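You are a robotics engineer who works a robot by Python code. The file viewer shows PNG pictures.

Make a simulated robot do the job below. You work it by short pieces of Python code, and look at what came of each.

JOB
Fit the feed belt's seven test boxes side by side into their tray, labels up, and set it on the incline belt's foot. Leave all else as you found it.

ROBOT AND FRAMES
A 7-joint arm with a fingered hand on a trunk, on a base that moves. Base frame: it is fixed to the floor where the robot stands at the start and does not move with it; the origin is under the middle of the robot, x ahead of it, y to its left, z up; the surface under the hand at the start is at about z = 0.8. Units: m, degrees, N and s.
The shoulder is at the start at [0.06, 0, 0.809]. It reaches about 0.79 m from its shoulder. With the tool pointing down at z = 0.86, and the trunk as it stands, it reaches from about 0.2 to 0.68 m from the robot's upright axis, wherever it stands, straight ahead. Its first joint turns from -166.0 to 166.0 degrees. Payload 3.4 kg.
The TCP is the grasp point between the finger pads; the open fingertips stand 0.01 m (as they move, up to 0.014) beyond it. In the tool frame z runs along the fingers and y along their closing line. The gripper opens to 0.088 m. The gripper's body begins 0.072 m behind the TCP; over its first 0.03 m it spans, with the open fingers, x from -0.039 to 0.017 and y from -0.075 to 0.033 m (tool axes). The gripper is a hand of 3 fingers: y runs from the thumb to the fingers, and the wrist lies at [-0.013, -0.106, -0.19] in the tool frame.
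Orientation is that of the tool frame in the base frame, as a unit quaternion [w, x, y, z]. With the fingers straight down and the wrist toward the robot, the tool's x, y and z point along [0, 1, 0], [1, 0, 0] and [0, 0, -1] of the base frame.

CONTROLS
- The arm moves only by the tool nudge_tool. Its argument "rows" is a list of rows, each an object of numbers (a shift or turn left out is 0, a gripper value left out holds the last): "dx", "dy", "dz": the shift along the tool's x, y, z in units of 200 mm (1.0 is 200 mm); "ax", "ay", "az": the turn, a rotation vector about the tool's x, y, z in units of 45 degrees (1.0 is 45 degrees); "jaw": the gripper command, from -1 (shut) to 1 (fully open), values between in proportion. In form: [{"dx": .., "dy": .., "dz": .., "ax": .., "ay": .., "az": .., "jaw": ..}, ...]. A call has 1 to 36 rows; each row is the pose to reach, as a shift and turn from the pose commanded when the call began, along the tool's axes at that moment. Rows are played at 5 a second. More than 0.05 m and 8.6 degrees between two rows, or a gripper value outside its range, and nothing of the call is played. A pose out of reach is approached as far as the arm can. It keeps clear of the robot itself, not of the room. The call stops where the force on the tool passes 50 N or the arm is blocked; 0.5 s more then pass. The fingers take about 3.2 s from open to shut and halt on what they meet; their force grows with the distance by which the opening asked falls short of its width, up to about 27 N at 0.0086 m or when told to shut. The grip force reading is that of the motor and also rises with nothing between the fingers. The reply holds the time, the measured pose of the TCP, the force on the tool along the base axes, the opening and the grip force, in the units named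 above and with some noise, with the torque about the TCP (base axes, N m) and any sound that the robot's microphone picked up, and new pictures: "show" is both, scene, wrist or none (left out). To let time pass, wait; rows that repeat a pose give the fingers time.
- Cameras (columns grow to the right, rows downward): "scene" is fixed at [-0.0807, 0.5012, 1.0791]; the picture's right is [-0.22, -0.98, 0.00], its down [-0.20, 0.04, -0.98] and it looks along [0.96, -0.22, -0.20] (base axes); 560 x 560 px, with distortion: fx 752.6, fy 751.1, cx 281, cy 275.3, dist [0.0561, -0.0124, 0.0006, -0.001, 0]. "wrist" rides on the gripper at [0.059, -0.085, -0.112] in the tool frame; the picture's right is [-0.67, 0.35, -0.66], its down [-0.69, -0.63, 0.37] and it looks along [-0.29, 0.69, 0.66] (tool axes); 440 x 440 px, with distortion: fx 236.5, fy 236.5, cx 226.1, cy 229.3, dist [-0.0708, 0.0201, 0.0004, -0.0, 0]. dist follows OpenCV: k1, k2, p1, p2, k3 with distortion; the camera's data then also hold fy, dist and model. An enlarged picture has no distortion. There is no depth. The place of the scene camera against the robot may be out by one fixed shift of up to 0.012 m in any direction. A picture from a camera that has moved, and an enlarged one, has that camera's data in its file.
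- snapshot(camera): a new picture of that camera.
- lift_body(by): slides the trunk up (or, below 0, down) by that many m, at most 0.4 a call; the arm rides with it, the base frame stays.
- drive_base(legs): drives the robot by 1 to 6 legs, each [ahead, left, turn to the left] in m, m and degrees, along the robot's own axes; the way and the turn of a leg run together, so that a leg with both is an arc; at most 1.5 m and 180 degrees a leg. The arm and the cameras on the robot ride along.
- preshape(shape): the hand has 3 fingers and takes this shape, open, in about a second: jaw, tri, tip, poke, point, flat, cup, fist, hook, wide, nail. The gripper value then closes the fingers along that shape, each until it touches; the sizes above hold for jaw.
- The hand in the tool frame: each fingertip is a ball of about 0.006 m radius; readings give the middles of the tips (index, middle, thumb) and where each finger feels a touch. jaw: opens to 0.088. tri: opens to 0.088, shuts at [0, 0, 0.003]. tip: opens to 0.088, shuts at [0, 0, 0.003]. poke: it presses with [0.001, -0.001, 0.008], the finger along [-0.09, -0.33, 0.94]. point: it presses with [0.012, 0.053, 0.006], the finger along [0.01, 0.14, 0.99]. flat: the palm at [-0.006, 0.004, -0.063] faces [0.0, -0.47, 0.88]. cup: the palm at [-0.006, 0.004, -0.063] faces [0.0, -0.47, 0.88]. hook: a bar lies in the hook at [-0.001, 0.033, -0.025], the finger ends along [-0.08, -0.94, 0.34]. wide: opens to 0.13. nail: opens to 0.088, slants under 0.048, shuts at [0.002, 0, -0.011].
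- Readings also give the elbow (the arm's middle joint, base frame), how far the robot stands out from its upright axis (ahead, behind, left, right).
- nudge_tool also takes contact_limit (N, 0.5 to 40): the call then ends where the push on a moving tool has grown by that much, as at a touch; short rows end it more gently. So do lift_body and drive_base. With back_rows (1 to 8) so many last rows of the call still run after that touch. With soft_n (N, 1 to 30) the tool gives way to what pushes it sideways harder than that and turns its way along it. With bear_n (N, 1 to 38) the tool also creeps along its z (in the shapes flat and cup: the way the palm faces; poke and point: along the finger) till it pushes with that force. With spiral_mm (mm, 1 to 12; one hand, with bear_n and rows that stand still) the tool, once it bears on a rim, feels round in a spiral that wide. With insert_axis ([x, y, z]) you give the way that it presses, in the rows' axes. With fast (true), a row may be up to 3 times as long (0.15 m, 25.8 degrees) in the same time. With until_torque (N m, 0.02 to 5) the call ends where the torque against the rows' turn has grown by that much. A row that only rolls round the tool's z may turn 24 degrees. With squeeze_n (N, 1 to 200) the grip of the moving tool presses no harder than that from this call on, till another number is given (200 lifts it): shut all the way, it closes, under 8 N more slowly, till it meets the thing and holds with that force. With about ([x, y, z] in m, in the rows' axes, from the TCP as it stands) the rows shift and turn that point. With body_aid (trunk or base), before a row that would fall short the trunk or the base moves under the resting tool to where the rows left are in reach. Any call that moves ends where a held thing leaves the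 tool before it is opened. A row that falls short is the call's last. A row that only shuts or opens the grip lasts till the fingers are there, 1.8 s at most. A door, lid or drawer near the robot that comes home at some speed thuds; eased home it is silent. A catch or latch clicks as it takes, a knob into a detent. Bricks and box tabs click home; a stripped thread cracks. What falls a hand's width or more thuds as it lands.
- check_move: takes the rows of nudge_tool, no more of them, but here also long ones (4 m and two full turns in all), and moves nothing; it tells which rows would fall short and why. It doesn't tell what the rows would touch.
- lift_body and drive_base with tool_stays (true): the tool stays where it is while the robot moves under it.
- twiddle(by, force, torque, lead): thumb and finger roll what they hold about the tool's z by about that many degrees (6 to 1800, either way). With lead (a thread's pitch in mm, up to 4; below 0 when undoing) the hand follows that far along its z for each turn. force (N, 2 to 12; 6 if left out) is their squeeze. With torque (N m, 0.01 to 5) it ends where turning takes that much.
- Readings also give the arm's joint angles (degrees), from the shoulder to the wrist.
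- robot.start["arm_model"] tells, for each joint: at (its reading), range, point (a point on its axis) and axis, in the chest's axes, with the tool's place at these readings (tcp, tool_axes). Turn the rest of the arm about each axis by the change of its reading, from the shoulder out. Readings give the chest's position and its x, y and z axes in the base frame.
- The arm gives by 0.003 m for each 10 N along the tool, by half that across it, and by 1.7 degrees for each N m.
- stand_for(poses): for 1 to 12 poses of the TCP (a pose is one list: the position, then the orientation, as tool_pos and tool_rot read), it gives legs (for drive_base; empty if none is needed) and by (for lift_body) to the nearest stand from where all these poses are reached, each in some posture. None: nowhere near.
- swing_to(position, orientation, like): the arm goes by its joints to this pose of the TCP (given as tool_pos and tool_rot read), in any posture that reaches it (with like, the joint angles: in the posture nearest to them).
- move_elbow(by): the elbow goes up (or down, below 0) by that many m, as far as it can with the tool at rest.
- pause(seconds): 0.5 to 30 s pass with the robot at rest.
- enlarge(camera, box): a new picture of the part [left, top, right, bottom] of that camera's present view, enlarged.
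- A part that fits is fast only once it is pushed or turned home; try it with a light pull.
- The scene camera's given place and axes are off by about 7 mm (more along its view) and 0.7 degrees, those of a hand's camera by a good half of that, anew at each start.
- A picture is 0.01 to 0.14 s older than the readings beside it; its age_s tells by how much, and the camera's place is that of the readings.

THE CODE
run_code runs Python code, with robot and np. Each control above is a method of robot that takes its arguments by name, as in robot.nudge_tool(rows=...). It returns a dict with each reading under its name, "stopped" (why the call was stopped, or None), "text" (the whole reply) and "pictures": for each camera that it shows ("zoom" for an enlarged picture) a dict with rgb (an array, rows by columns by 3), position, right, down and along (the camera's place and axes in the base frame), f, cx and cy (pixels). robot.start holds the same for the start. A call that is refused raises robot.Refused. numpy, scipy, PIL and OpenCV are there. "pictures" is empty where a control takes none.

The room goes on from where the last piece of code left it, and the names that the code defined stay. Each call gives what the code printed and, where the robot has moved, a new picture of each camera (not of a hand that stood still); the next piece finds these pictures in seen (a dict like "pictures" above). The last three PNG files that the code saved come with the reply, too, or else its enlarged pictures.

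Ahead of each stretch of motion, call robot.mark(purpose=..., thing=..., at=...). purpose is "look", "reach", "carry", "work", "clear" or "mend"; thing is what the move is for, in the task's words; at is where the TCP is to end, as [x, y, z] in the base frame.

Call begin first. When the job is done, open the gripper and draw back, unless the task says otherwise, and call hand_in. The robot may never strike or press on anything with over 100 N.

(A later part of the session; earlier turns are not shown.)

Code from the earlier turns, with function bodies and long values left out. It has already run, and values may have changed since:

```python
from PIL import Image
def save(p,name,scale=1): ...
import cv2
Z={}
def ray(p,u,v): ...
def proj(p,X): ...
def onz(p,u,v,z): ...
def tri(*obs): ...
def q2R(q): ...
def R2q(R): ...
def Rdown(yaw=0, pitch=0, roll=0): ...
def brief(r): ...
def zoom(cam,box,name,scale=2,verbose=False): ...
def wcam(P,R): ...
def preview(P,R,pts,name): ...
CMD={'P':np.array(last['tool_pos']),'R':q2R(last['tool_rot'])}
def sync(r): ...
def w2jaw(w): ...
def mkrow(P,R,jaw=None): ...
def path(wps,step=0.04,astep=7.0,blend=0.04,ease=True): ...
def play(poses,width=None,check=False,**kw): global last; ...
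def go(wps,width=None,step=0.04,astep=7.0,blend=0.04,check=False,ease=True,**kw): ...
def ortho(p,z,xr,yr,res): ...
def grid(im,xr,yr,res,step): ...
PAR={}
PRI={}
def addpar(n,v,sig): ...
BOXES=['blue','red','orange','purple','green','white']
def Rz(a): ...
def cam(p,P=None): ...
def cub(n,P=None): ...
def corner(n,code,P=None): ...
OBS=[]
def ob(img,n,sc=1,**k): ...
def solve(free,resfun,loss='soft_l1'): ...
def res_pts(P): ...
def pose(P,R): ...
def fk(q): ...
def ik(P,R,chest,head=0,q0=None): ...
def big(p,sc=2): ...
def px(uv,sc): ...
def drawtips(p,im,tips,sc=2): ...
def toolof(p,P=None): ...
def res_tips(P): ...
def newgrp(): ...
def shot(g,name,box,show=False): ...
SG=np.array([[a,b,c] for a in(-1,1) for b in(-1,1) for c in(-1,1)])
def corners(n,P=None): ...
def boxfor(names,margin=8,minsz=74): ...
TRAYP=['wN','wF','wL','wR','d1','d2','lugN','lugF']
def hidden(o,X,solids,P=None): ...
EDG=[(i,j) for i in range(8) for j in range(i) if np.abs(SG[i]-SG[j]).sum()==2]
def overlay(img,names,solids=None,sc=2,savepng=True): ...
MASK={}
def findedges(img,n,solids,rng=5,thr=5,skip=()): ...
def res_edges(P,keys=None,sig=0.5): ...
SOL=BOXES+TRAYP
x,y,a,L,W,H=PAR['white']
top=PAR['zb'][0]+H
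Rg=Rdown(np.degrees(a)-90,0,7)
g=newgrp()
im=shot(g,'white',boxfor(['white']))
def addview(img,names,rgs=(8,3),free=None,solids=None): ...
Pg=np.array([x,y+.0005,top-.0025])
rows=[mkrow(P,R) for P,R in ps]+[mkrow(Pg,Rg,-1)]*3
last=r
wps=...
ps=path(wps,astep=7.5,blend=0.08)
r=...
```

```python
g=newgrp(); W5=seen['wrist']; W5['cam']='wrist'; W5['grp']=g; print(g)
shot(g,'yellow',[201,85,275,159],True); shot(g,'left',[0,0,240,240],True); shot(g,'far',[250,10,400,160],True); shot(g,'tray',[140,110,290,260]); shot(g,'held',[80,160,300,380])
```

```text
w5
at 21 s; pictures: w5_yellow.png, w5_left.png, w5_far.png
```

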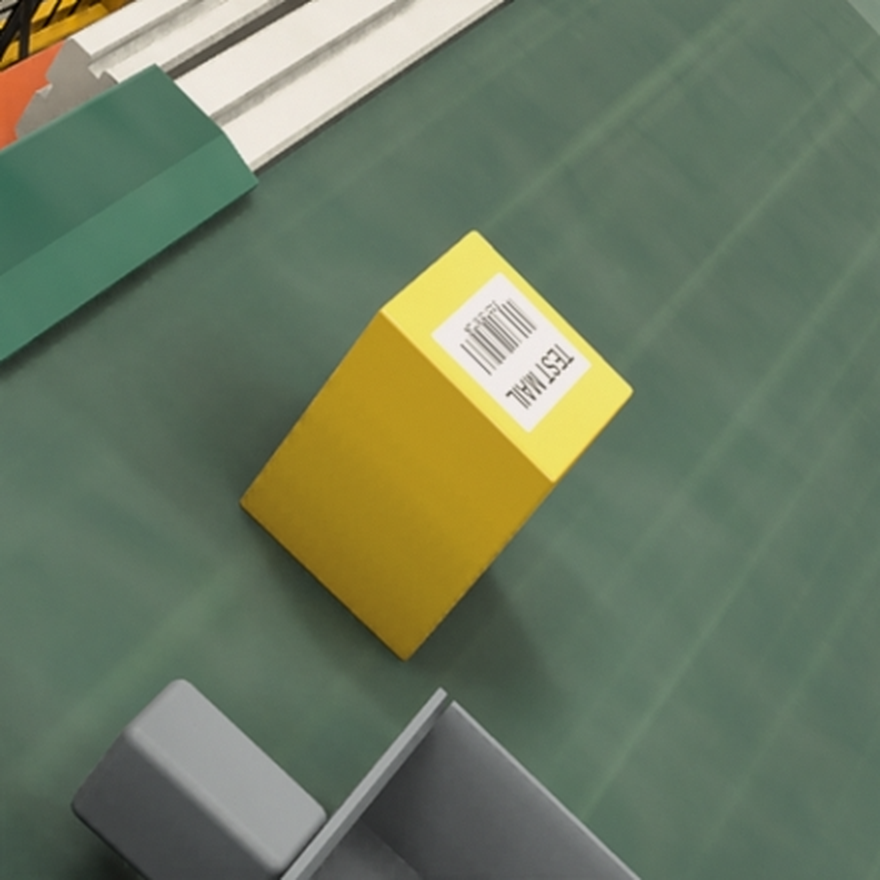

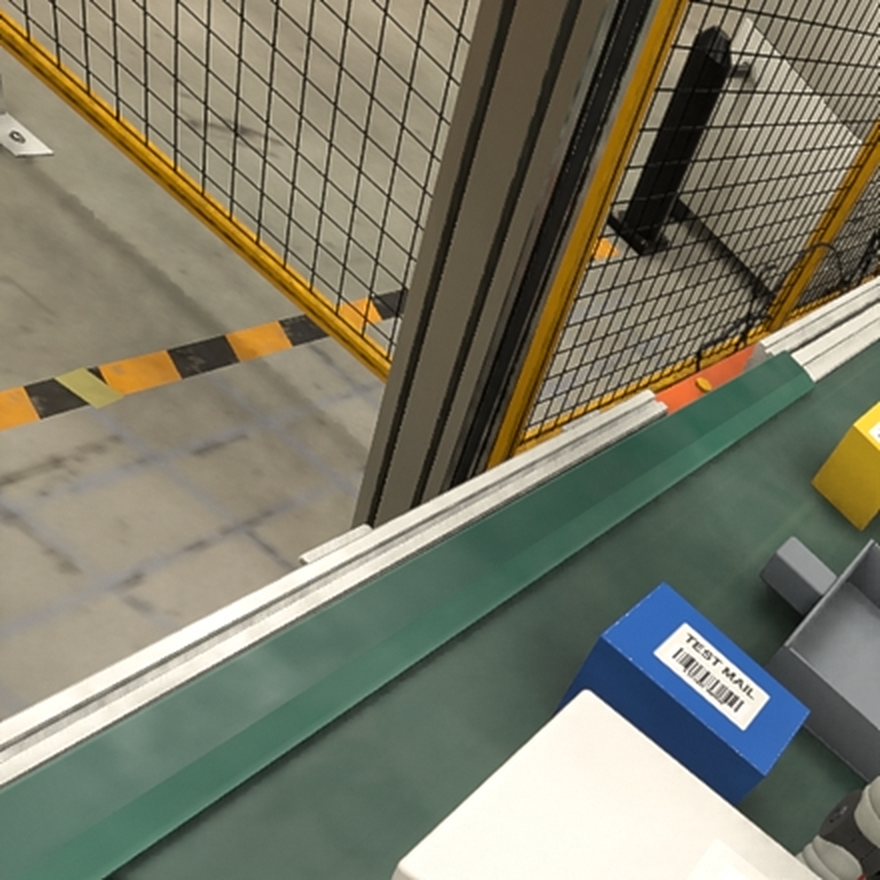

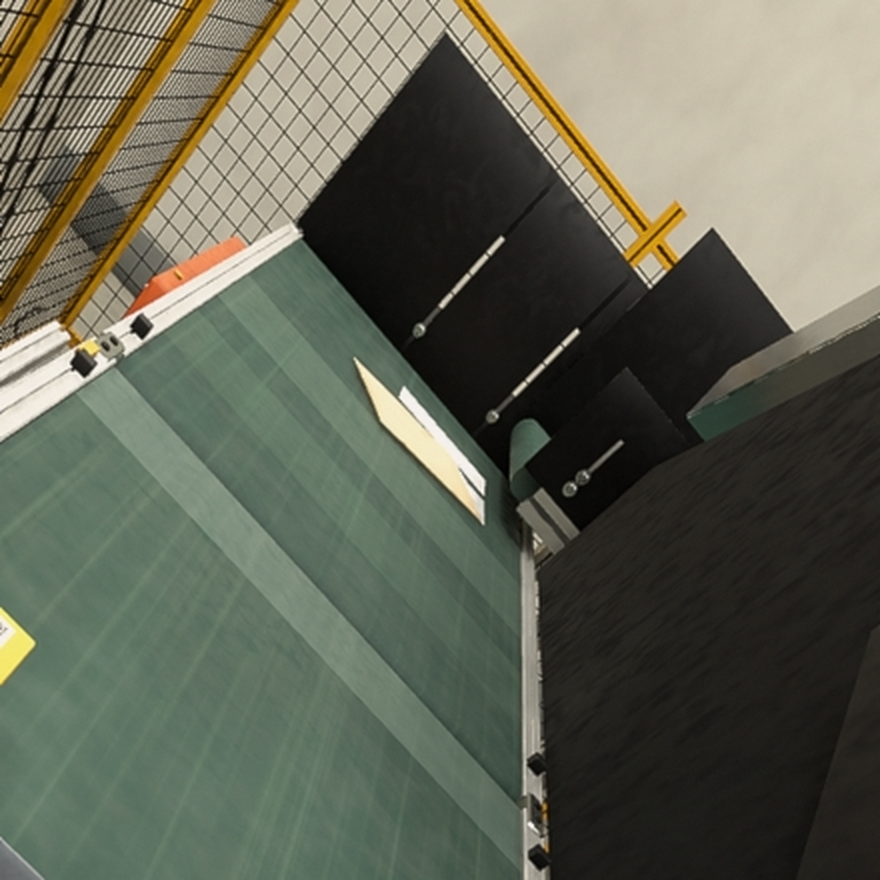

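```python
addpar('yellow',[.56,.72,.03,.05,.05,.06],1); BOXES.append('yellow'); SOL=BOXES+TRAYP
n0=len(OBS)
ob('w5_yellow','yellow',2,NL=(474,230),FL=(634,390),FR=(554,483),NR=(382,310),NRb=(240,502),FRb=(404,661))
solve(['yellow'],lambda P:res_pts(P)/20); SD=solve(['yellow'],lambda P:res_pts(P)); print(PAR['yellow'],SD)
c=cam(Z['w5_left'])
for uv in [(352,528),(478,5),(440,490),(620,5),(490,465),(660,5)]:
    o,d=ray(c,uv[0]/2,uv[1]/2); print(uv,o,np.degrees(np.arctan2(d[1],d[0])),[ (o+d*(xx-o[0])/d[0]).round(3) for xx in (0.19,0.27)])
def sshot(name,box,show=False):
    r=robot.enlarge(camera='scene',box=[int(round(b)) for b in box]); p=r['pictures']['zoom']; p['cam']='scene'; p['grp']='S'; Z[name]=p
    if show: save(p,name+'.png',2)
    return name
sshot('s_t1',[35,325,135,425]); sshot('s_t2',[130,315,230,415]); sshot('s_t3',[85,360,185,460])
for n in ('s_t1','s_t2','w5_tray'): overlay(n,['outer','inner','d1','d2','lugN','lugF'])
```

```text
[0.5304 0.6698 0.0318 0.0527 0.0686 0.0568] {'yellow': array([0.0002, 0.001 , 0.0056, 0.0004, 0.0012, 0.0005])}
(352, 528) [0.5821 0.0278 1.1241] 124.92560653329288 [array([0.19 , 0.589, 0.454]), array([0.27 , 0.475, 0.591])]
(478, 5) [0.5821 0.0278 1.1241] 124.56522858930055 [array([0.19 , 0.597, 0.89 ]), array([0.27 , 0.481, 0.938])]
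(440, 490) [0.5821 0.0278 1.1241] 119.8745309130649 [array([0.19 , 0.71 , 0.452]), array([0.27 , 0.571, 0.589])]
(620, 5) [0.5821 0.0278 1.1241] 118.74910600729346 [array([0.19 , 0.742, 0.903]), array([0.27 , 0.597, 0.948])]
(490, 465) [0.5821 0.0278 1.1241] 117.2477196458249 [array([0.19 , 0.789, 0.457]), array([0.27 , 0.634, 0.593])]
(660, 5) [0.5821 0.0278 1.1241] 117.09797103317078 [array([0.19 , 0.794, 0.907]), array([0.27 , 0.638, 0.951])]
at 21 s; pictures: s_t1_ov.png, s_t2_ov.png, w5_tray_ov.png
```

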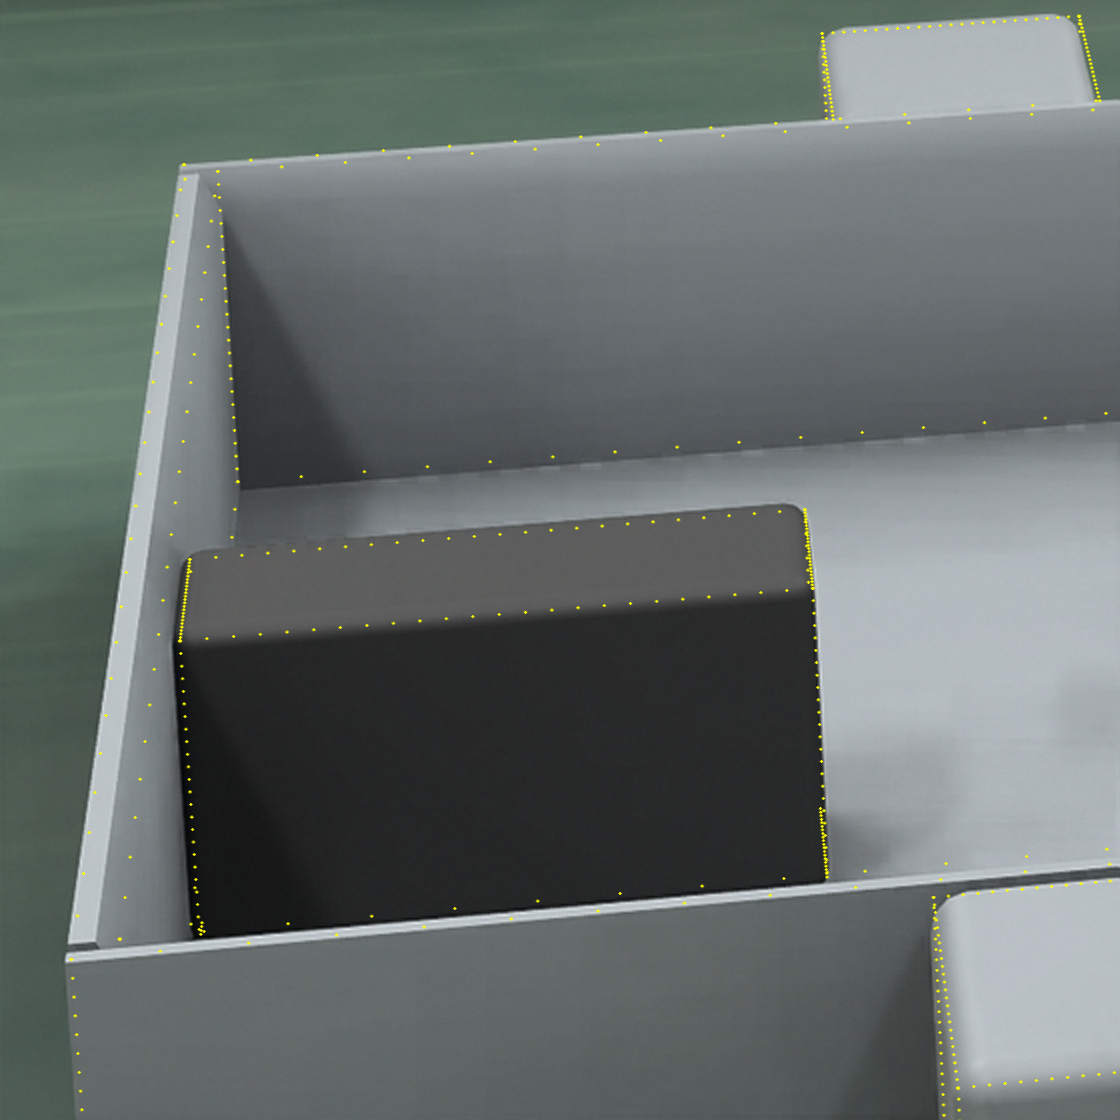

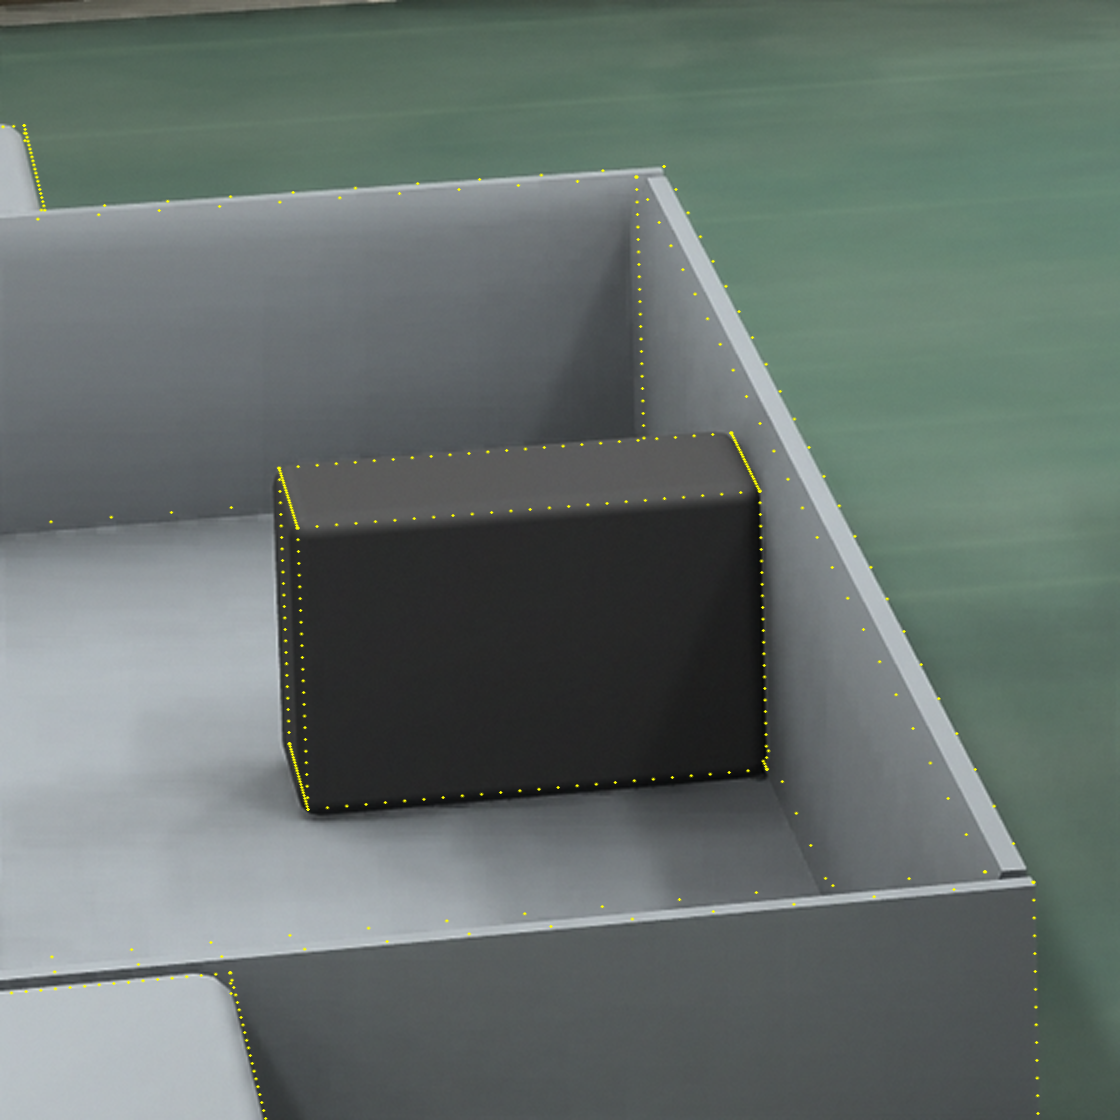

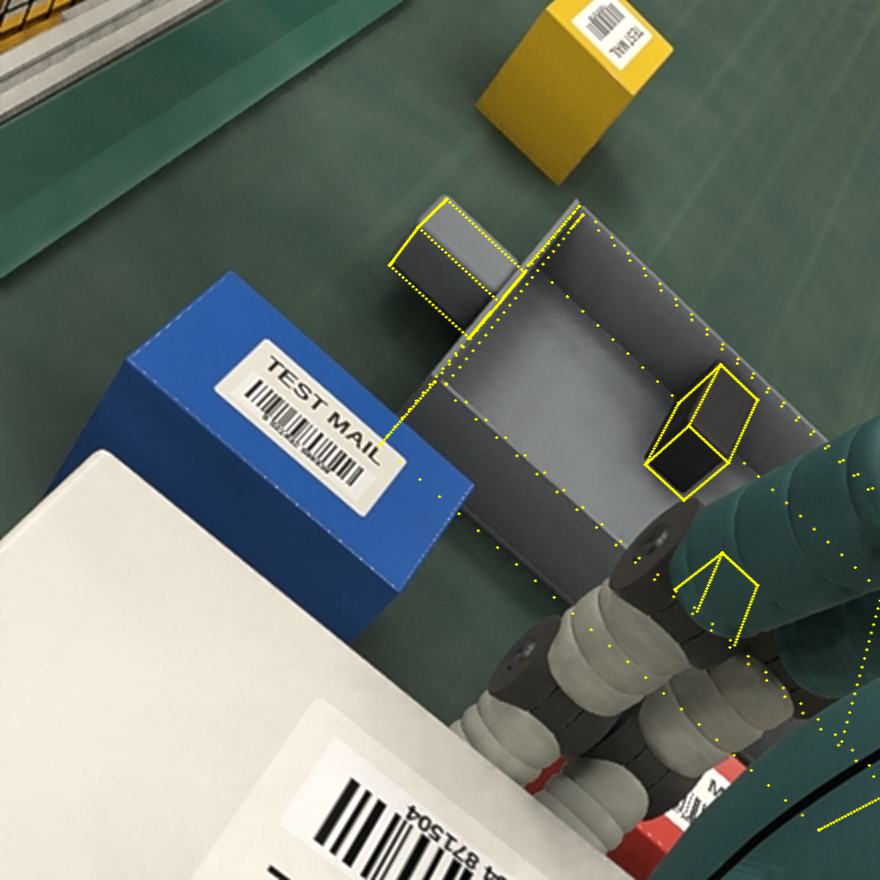

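```python
# tray with drafted walls: traydim = inner-bottom L,W, rim height, wall thickness, floor thickness, draft
addpar('tdim',[.2205,.1515,.0372,.002,.003,.0015],[1,1,1,.001,.002,.002])
_cub_old=cub
def cub(n,P=None):
    P=P or PAR; zb=P['zb'][0]
    base,_,tag=n.partition('@')
    if base in ('outer','inner','d1','d2','lugN','lugF','wN','wF','wL','wR'):
        tp_=P['tray'+tag]; L,W,H,t,fl,dr=P['tdim']
        if len(tp_)==3: R=Rz(tp_[2]); o=np.array([tp_[0],tp_[1],zb])
        else: o=tp_[:3]; R=Rz(tp_[3])@cv2.Rodrigues(np.array([tp_[4],tp_[5],0.]))[0]
        n=base
        if n=='outer': c,h=[0,0,H/2],[L/2+t,W/2+t,H/2]
        elif n=='inner': c,h=[0,0,(H+fl)/2],[L/2,W/2,(H-fl)/2]
        elif n in('d1','d2'): u,v,l,w,tp=P[n]; c,h=[u,v,(tp+fl)/2],[l/2,w/2,(tp-fl)/2]
        elif n[0]=='w':
            sg=1 if n[1] in 'FL' else -1; e=(dr+t)/2; tt=(t-dr)/2+.0002
            c,h=([sg*(L/2+e),0,H/2],[tt,W/2+t,H/2]) if n[1] in 'NF' else ([0,sg*(W/2+e),H/2],[L/2+t,tt,H/2])
        else: l,w,z0,z1=P['lug']; sg=1 if n=='lugF' else -1; c,h=[sg*(L/2+t+.001+l/2),0,(z0+z1)/2],[l/2,w/2,(z1-z0)/2]
        return o+R@c,R,np.array(h)
    if tag:   # free 6-dof instance of a box: x,y,z(centre),yaw,tiltx,tilty
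        v=P[n]; return v[:3],Rz(v[3])@cv2.Rodrigues(np.array([v[4],v[5],0.]))[0],P[base][3:]/2
    x,y,a,L,W,H=P[n]; return np.array([x,y,zb+H/2]),Rz(a),np.array([L,W,H])/2
def corners(n,P=None):
    c,R,h=cub(n,P); Lc=SG*h
    if n[:5] in('outer','inner'): Lc=Lc+(P or PAR)['tdim'][5]*SG*[1,1,0]*(SG[:,2:3]>0)
    return c+Lc@R.T
def corner(n,code,P=None):
    return corners(n,P)[4*(code[0]=='F')+2*(code[1]=='L')+(not code.endswith('b'))]
del PAR['traydim']
OBS[:]=[o for o in OBS if o[1] not in('outer','inner','d1','d2','lugN','lugF')]
LOBS=[]  # points on model edges, hand picked
def cidx(code): return 4*(code[0]=='F')+2*(code[1]=='L')+(not code.endswith('b'))
ob('s_t1','inner',2,FLb=(240,490),FL=(199,173),NL=(97,945)); ob('s_t1','outer',2,NL=(66,962),FL=(180,165))
ob('s_t2','inner',2,FR=(648,177),NR=(1003,874)); ob('s_t2','outer',2,NR=(1034,884),FR=(661,168))
ob('w5_yellow','inner',2,NL=(446,710)); ob('w5_yellow','outer',2,NL=(441,687))
ob('w1_tray','inner',2,FLb=(498,213)); ob('w1_tray','outer',2,NR=(419,699),FR=(819,444),FL=(514,140))
ob('w_tray','outer',NR=(227,223),FR=(403,156))
for n in ['w5_tray','w5_left']:
    m=np.zeros((440,440),np.uint8)
    poly={'w5_tray':[(0,520),(100,435),(440,700),(520,600),(650,490),(880,400),(880,880),(0,880)],'w5_left':[(380,880),(585,675),(790,830),(880,750),(880,880)]}[n]
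    cv2.fillPoly(m,[(np.array(poly)/2).astype(np.int32)],1); MASK[n]=m>0
addview('w5_tray',['blue'])
TN=['inner','d1','d2','lugN','lugF']
def allres(P,sig=0.5): return np.r_[res_pts(P)/0.8,res_tips(P)/1.5,res_edges(P,sig=sig)]
solve(['tray','tdim','w5'],lambda P:res_pts(P)/2)
SKIPTOP=[(i,j) for i,j in EDG if SG[i][2]>0 or SG[j][2]>0]
for rg in (5,3):
    for img in ['s_t1','s_t2','s_t3','w_tray','w1_tray','w5_tray']:
        for n in TN: findedges(img,n,SOL,rg if img[0]=='s' else 3,skip=SKIPTOP if n=='inner' else ())
    for img in ['w5_yellow']: findedges(img,'yellow',SOL,rg)
    SD=solve(list(PAR),allres)
print(allres(PAR).std())
for n in PAR: print(n,PAR[n],SD[n])
for n in ('s_t2','w1_tray','w5_yellow'): overlay(n,['outer','inner','d1','d2','lugN','lugF','yellow'])
```

```text
1.0081573016895102
wrist [ 0.0027  0.0023  0.0068 -0.0043 -0.0004  0.0038] [0.0003 0.0003 0.0005 0.0011 0.001  0.0011]
scene [ 0.0004 -0.0031  0.0049  0.0057 -0.0001  0.0036] [0.0008 0.0005 0.001  0.0003 0.001  0.0004]
zb [0.8011] [0.0005]
w0 [ 0.0002  0.0001 -0.0006 -0.0008  0.001   0.0014] [0.0003 0.0003 0.0003 0.001  0.001  0.0009]
w1 [-0.0004 -0.0001  0.0003  0.0013  0.0005  0.0026] [0.0004 0.0003 0.0003 0.001  0.0011 0.0009]
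w2 [-0.0003  0.      0.0006 -0.001  -0.0011 -0.0003] [0.0003 0.0004 0.0003 0.0011 0.001  0.0009]
blue [0.5619 0.3168 0.0314 0.0927 0.0555 0.0649] [0.0005 0.0004 0.0012 0.0002 0.0001 0.0001]
red [0.722  0.3217 0.0317 0.0842 0.0528 0.0525] [0.0006 0.0005 0.0016 0.0002 0.0001 0.0001]
orange [0.7243 0.2516 0.0231 0.0625 0.0426 0.0484] [0.0006 0.0005 0.0021 0.0003 0.0001 0.0001]
purple [ 0.5368 -0.1003 -0.004   0.0425  0.0752  0.057 ] [0.0003 0.0003 0.0017 0.0001 0.0001 0.0001]
green [ 0.5367 -0.3201  0.023   0.0374  0.1025  0.045 ] [0.0004 0.0004 0.0012 0.0001 0.0001 0.0001]
white [ 0.8066 -0.3134  0.036   0.1196  0.0475  0.041 ] [0.0005 0.0005 0.0013 0.0002 0.0001 0.0001]
tray [0.6867 0.491  0.0302] [0.0007 0.0006 0.001 ]
d1 [-0.0104  0.0475  0.0251  0.055   0.0319] [0.0002 0.0001 0.0002 0.0001 0.0001]
d2 [ 0.0236 -0.0527  0.021   0.0447  0.0317] [0.0002 0.0001 0.0002 0.0001 0.0001]
lug [0.0407 0.0277 0.0156 0.0361] [0.0001 0.     0.0001 0.0001]
w3 [ 0.0008 -0.     -0.0006 -0.0005 -0.0008 -0.0009] [0.0004 0.0004 0.0004 0.0013 0.0012 0.0009]
w4 [-0.0003  0.0001  0.0005  0.0002  0.0001 -0.0002] [0.0005 0.0005 0.0004 0.0016 0.0018 0.0014]
w5 [ 0.0001 -0.0002 -0.0002 -0.0013  0.0005 -0.0035] [0.0004 0.0005 0.0004 0.0011 0.0013 0.0011]
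yellow [0.5326 0.6673 0.0315 0.0531 0.0691 0.0565] [0.0009 0.001  0.0022 0.0001 0.0004 0.0002]
tdim [0.2185 0.1502 0.0372 0.0029 0.0033 0.0012] [0.0004 0.0002 0.0001 0.0001 0.0001 0.0001]
at 21 s; pictures: s_t2_ov.png, w1_tray_ov.png, w5_yellow_ov.png
```

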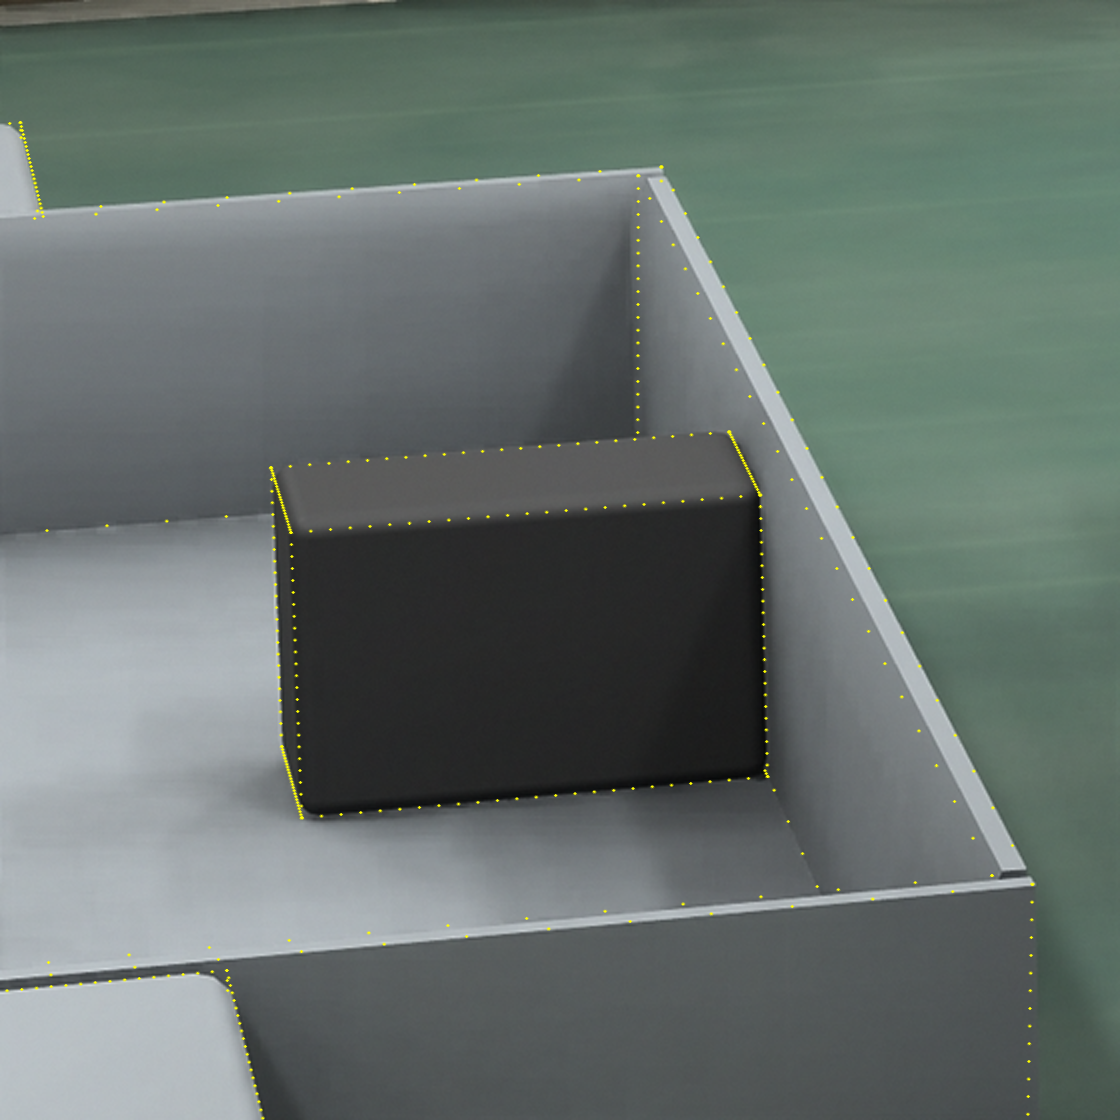

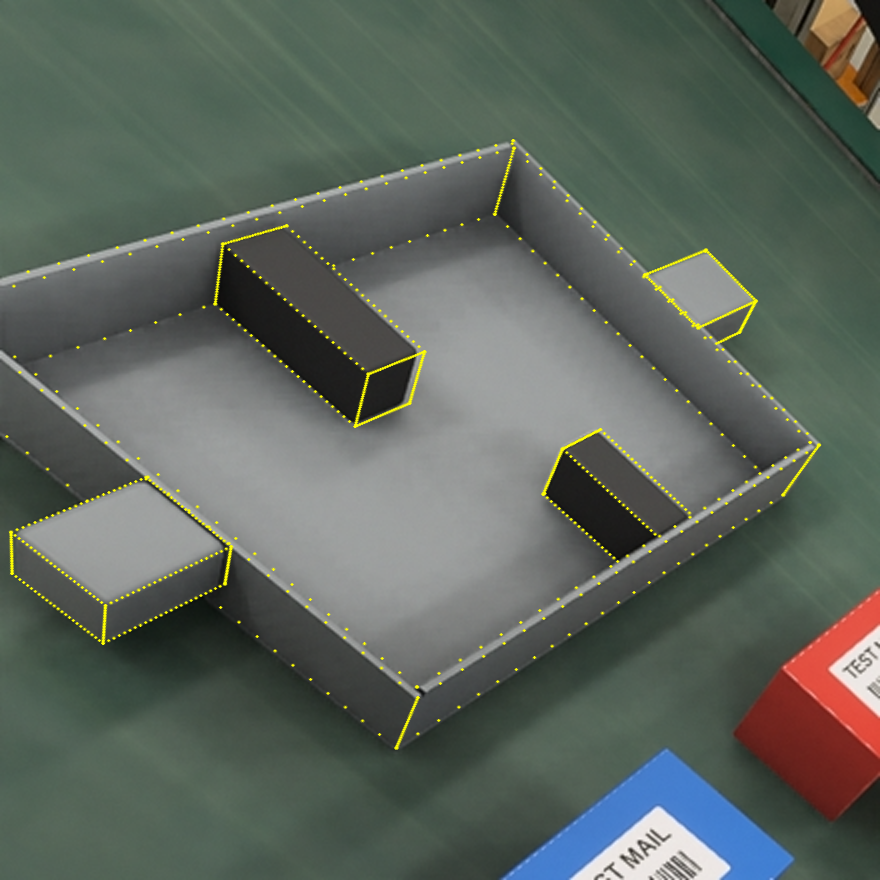

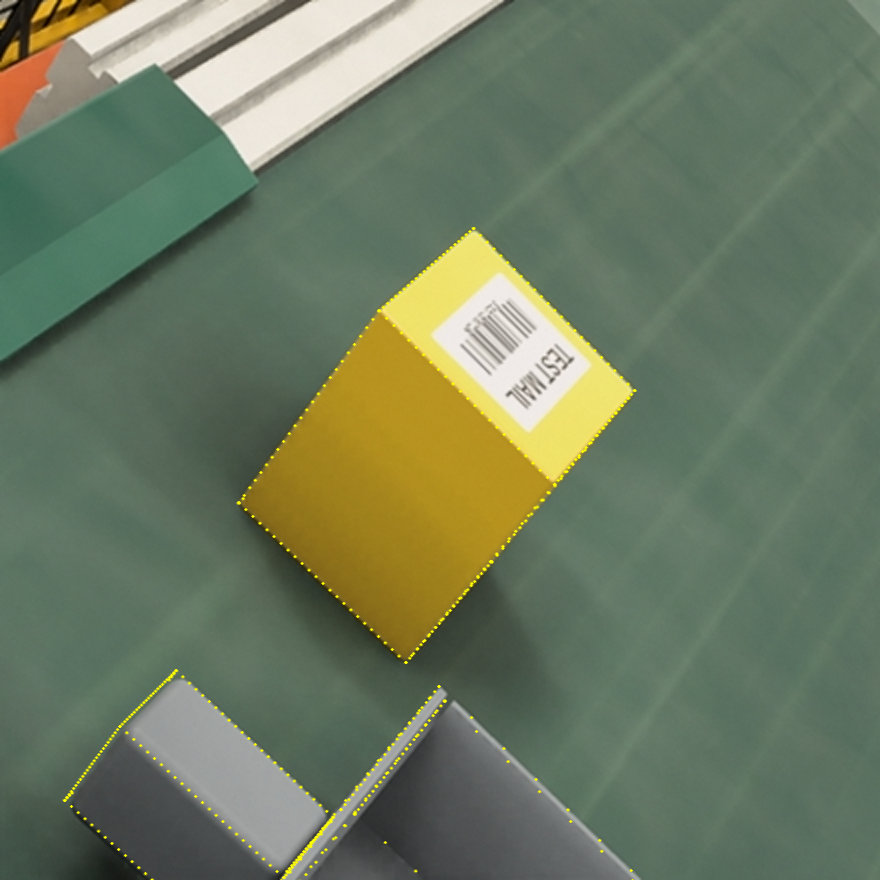

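```python
PAR['tdim']=np.array([.2185,.1500,.0372,.002,.003,.0023]); PRI['tdim']=(PAR['tdim'].copy(),np.array([1,1,1,.00005,.001,.002]))
SD=solve(list(PAR),allres); print(PAR['tdim'],PAR['tray'],PAR['d1'],PAR['d2'])
print([(o[0],o[1],o[2],e.round(1)) for o,e in zip(OBS,res_pts(PAR).reshape(-1,2)) if o[1] in('inner','outer')])
from scipy.optimize import milp,LinearConstraint,Bounds
def pack(exclude=()):
    L,W=PAR['tdim'][:2]*1000; D=[sorted(PAR[n][3:5]*1000)[::-1] for n in BOXES]; N=7
    fixed=[PAR[d][:4]*1000 for d in('d1','d2')]
    pairs=[(i,j) for i in range(N) for j in range(i+1,N+2)]
    nv=3*N+1+4*len(pairs); G=3*N; A=[];lo=[];hi=[]; M=400
    def ext(i,ax):
        v=np.zeros(nv)
        if i>=N: return v,fixed[i-N][2+ax]/2
        v[2*N+i]=(D[i][1-ax]-D[i][ax])/2; return v,D[i][ax]/2
    def pos(i,ax):
        v=np.zeros(nv)
        if i>=N: return v,fixed[i-N][ax]
        v[ax*N+i]=1; return v,0
    gv=np.zeros(nv); gv[G]=1
    for i in range(N):
        for ax in(0,1):
            for sg in(1,-1):
                e,ec=ext(i,ax); p,_=pos(i,ax); A.append(sg*p+e+gv/2); lo.append(-np.inf); hi.append((L,W)[ax]/2-ec)
    for k,(i,j) in enumerate(pairs):
        sm=np.zeros(nv)
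        for m,(ax,sg) in enumerate([(0,1),(0,-1),(1,1),(1,-1)]):
            b=np.zeros(nv); b[G+1+4*k+m]=1; sm+=b
            ei,ci=ext(i,ax); ej,cj=ext(j,ax); pi,_=pos(i,ax); pj,pc=pos(j,ax)
            A.append(sg*(pi-pj)+ei+ej+gv*(1 if j<N else .5)+M*b); lo.append(-np.inf); hi.append(M-ci-cj+sg*pc)
        A.append(sm); lo.append(1); hi.append(4)
    for ex in exclude:
        v=np.zeros(nv); v[2*N:3*N]=2*ex-1; A.append(v); lo.append(-np.inf); hi.append(ex.sum()-1)
    lb=np.zeros(nv); ub=np.ones(nv); lb[:2*N]=-120; ub[:2*N]=120; lb[G]=-3; ub[G]=10
    it=np.ones(nv); it[:2*N]=0; it[G]=0
    so=milp(-gv,constraints=LinearConstraint(np.array(A),lo,hi),bounds=Bounds(lb,ub),integrality=it,options=dict(time_limit=20))
    if so.x is None: print('none'); return None
    print('gap',round(so.x[G],2),[(n,round(so.x[i],1),round(so.x[N+i],1),int(round(so.x[2*N+i]))) for i,n in enumerate(BOXES)])
    return so.x[2*N:3*N].round()
ex=[]
for k in range(3):
    e=pack(ex)
    if e is None: break
    ex.append(e)
```

```text
[0.2195 0.1502 0.0374 0.002  0.0032 0.0018] [0.6863 0.4909 0.0302] [-0.0101  0.0475  0.0251  0.055   0.0319] [ 0.024  -0.0527  0.021   0.0447  0.0317]
[('s_t1', 'inner', 'FLb', array([-0.9,  0.1])), ('s_t1', 'inner', 'FL', array([ 0.3, -2.8])), ('s_t1', 'inner', 'NL', array([-1.3,  3.1])), ('s_t1', 'outer', 'NL', array([-0.3,  0.7])), ('s_t1', 'outer', 'FL', array([-0.2, -0.8])), ('s_t2', 'inner', 'FR', array([-2.5, -3.2])), ('s_t2', 'inner', 'NR', array([-0.4,  2.1])), ('s_t2', 'outer', 'NR', array([-1.4,  0.2])), ('s_t2', 'outer', 'FR', array([-0.8, -1.9])), ('w5_yellow', 'inner', 'NL', array([-2.6, -8. ])), ('w5_yellow', 'outer', 'NL', array([-2.2, -1.7])), ('w1_tray', 'inner', 'FLb', array([-1.6,  0.3])), ('w1_tray', 'outer', 'NR', array([-1.7, -0.8])), ('w1_tray',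 'outer', 'FR', array([-0.2, -0.1])), ('w1_tray', 'outer', 'FL', array([-0.3, -0. ])), ('w_tray', 'outer', 'NR', array([-1.3, -2.3])), ('w_tray', 'outer', 'FR', array([-0.8, -0.4]))]
gap 0.07 [('blue', np.float64(-82.0), np.float64(-28.7), 1), ('red', np.float64(-67.6), np.float64(44.1), 0), ('orange', np.float64(-22.9), np.float64(-53.8), 0), ('purple', np.float64(72.1), np.float64(-53.9), 0), ('green', np.float64(90.3), np.float64(20.9), 1), ('white', np.float64(5.6), np.float64(-6.5), 0), ('yellow', np.float64(37.0), np.float64(43.9), 0)]
gap -0.75 [('blue', np.float64(81.8), np.float64(23.2), 1), ('red', np.float64(28.4), np.float64(18.9), 1), ('orange', np.float64(-52.2), np.float64(44.2), 1), ('purple', np.float64(-35.9), np.float64(-7.5), 0), ('green', np.float64(-91.4), np.float64(22.5), 1), ('white', np.float64(-50.4), np.float64(-51.7), 0), ('yellow', np.float64(68.6), np.float64(-48.9), 0)]
gap -1.26 [('blue', np.float64(81.4), np.float64(15.4), 1), ('red', np.float64(-64.1), np.float64(38.2), 0), ('orange', np.float64(-79.1), np.float64(-8.2), 0), ('purple', np.float64(71.5), np.float64(-54.5), 0), ('green', np.float64(2.1), np.float64(-10.8), 0), ('white', np.float64(-50.6), np.float64(-52.0), 0), ('yellow', np.float64(28.3), np.float64(41.2), 1)]
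at 21 s; pictures: none, as the robot has not moved
```

```python
shot('w5','d1',[220,145,294,219],True)
robot.mark(purpose='carry',thing='white test box',at=[.693,.486,.845])
r=robot.drive_base(legs=[[0.0,0.35,0]]); last=r; sync(r); print(r['text'])
```

```text
clock: 23.6
tool_pos: [0.6201, 0.4569, 1.0088]
tool_rot: [-0.061, -0.014, 0.998, -0.002]
ft_force: [-0.3, 0.5, -1.2]
torque: [0.01, 0.0, 0.02]
grip_width: 0.0409
grasp_force: 12.2
shape: jaw
fingertips: [[0.0051, 0.0261, 0.0021], [-0.0099, 0.026, 0.0029], [-0.0008, -0.029, 0.0022]]
touch: [[0.0053, 0.021, 0.003], [-0.0089, 0.0224, 0.0031], [0.0, -0.0249, 0.0018]]
joint angles: [5.4, 29.5, 27.3, 74.3, 24.9, 75.4, -77.1]
elbow: [0.3667, 0.2484, 1.2203]
trunk travel left (down, up): [-0.482, 0.108]
robot x, y, heading: [0.1514, 0.2496, -0.3]
stands out: [0.553, 0.263, 0.278, 0.272]
chest position: [0.1498, 0.2492, 1.0086]
chest axes: [[1.0, -0.0042, 0.0], [0.0042, 1.0, -0.0009], [0.0, 0.0009, 1.0]]
at 24 s; pictures: scene, wrist, w5_d1.png
```

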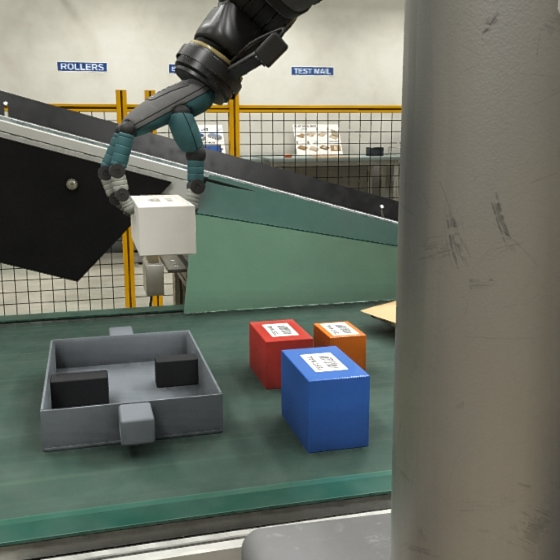

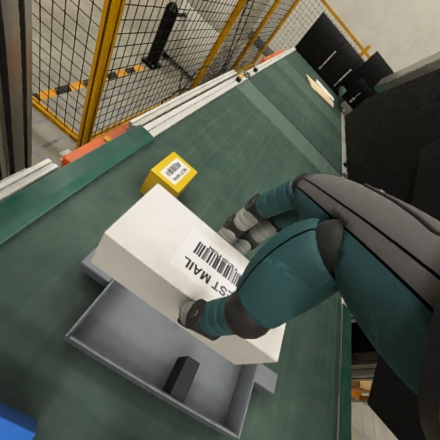

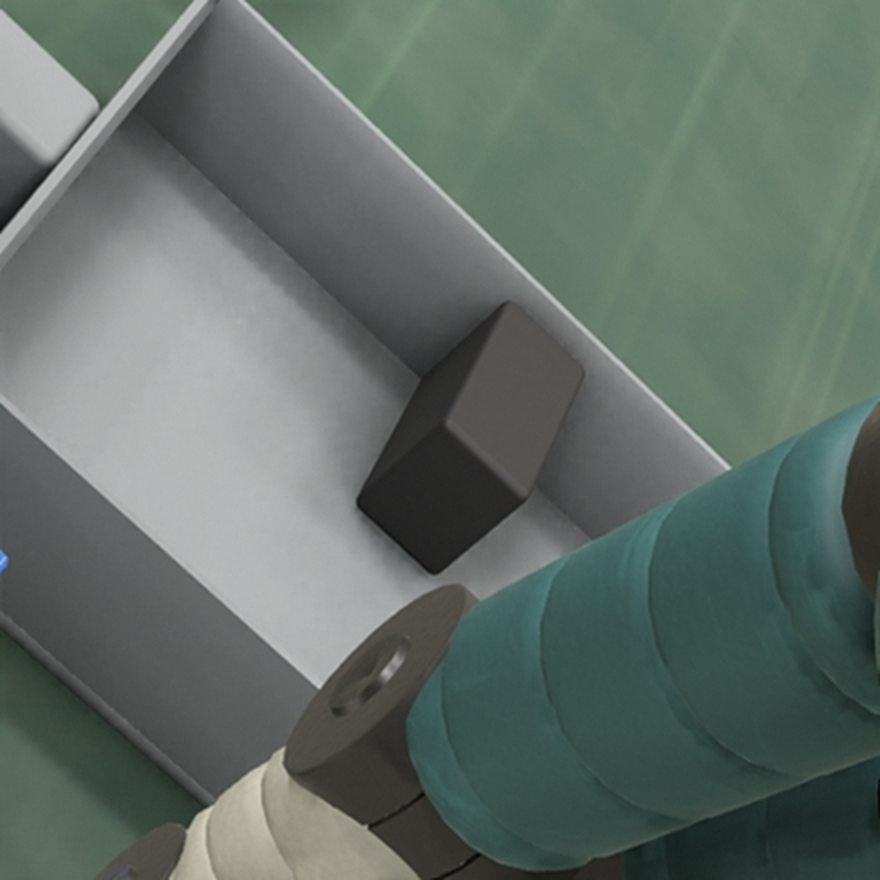

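```python
g=newgrp(); W6=seen['wrist']; W6['cam']='wrist'; W6['grp']=g; print(g)
shot(g,'yellow',[133,138,207,212]); shot(g,'held',[80,160,300,380]); shot(g,'tN',[55,255,165,365]); shot(g,'tF',[160,340,260,440]); shot(g,'tray',[55,215,280,440]); sshot('s6_held',[110,165,210,265])
shot(g,'post',[0,0,200,200])
for n in ('tN','tF','yellow'): overlay(g+'_'+n,['outer','inner','d1','d2','lugN','lugF','yellow'])
c=cam(W6)
for uv in [(30,165),(30,5),(2,170)]:
    o,d=ray(c,*uv); print(o,np.degrees(np.arctan2(d[1],d[0])),[ (o+d*(xx-o[0])/d[0]).round(3) for xx in (0.19,0.27)])
```

```text
w6
[0.5847 0.3765 1.124 ] 139.3259870878033 [array([0.19 , 0.716, 0.471]), array([0.27 , 0.647, 0.604])]
[0.5847 0.3765 1.124 ] 138.61078212595694 [array([0.19 , 0.724, 0.863]), array([0.27 , 0.654, 0.916])]
[0.5847 0.3765 1.124 ] 145.97260481857546 [array([0.19 , 0.643, 0.502]), array([0.27 , 0.589, 0.628])]
at 24 s; pictures: w6_tN_ov.png, w6_tF_ov.png, w6_yellow_ov.png
```

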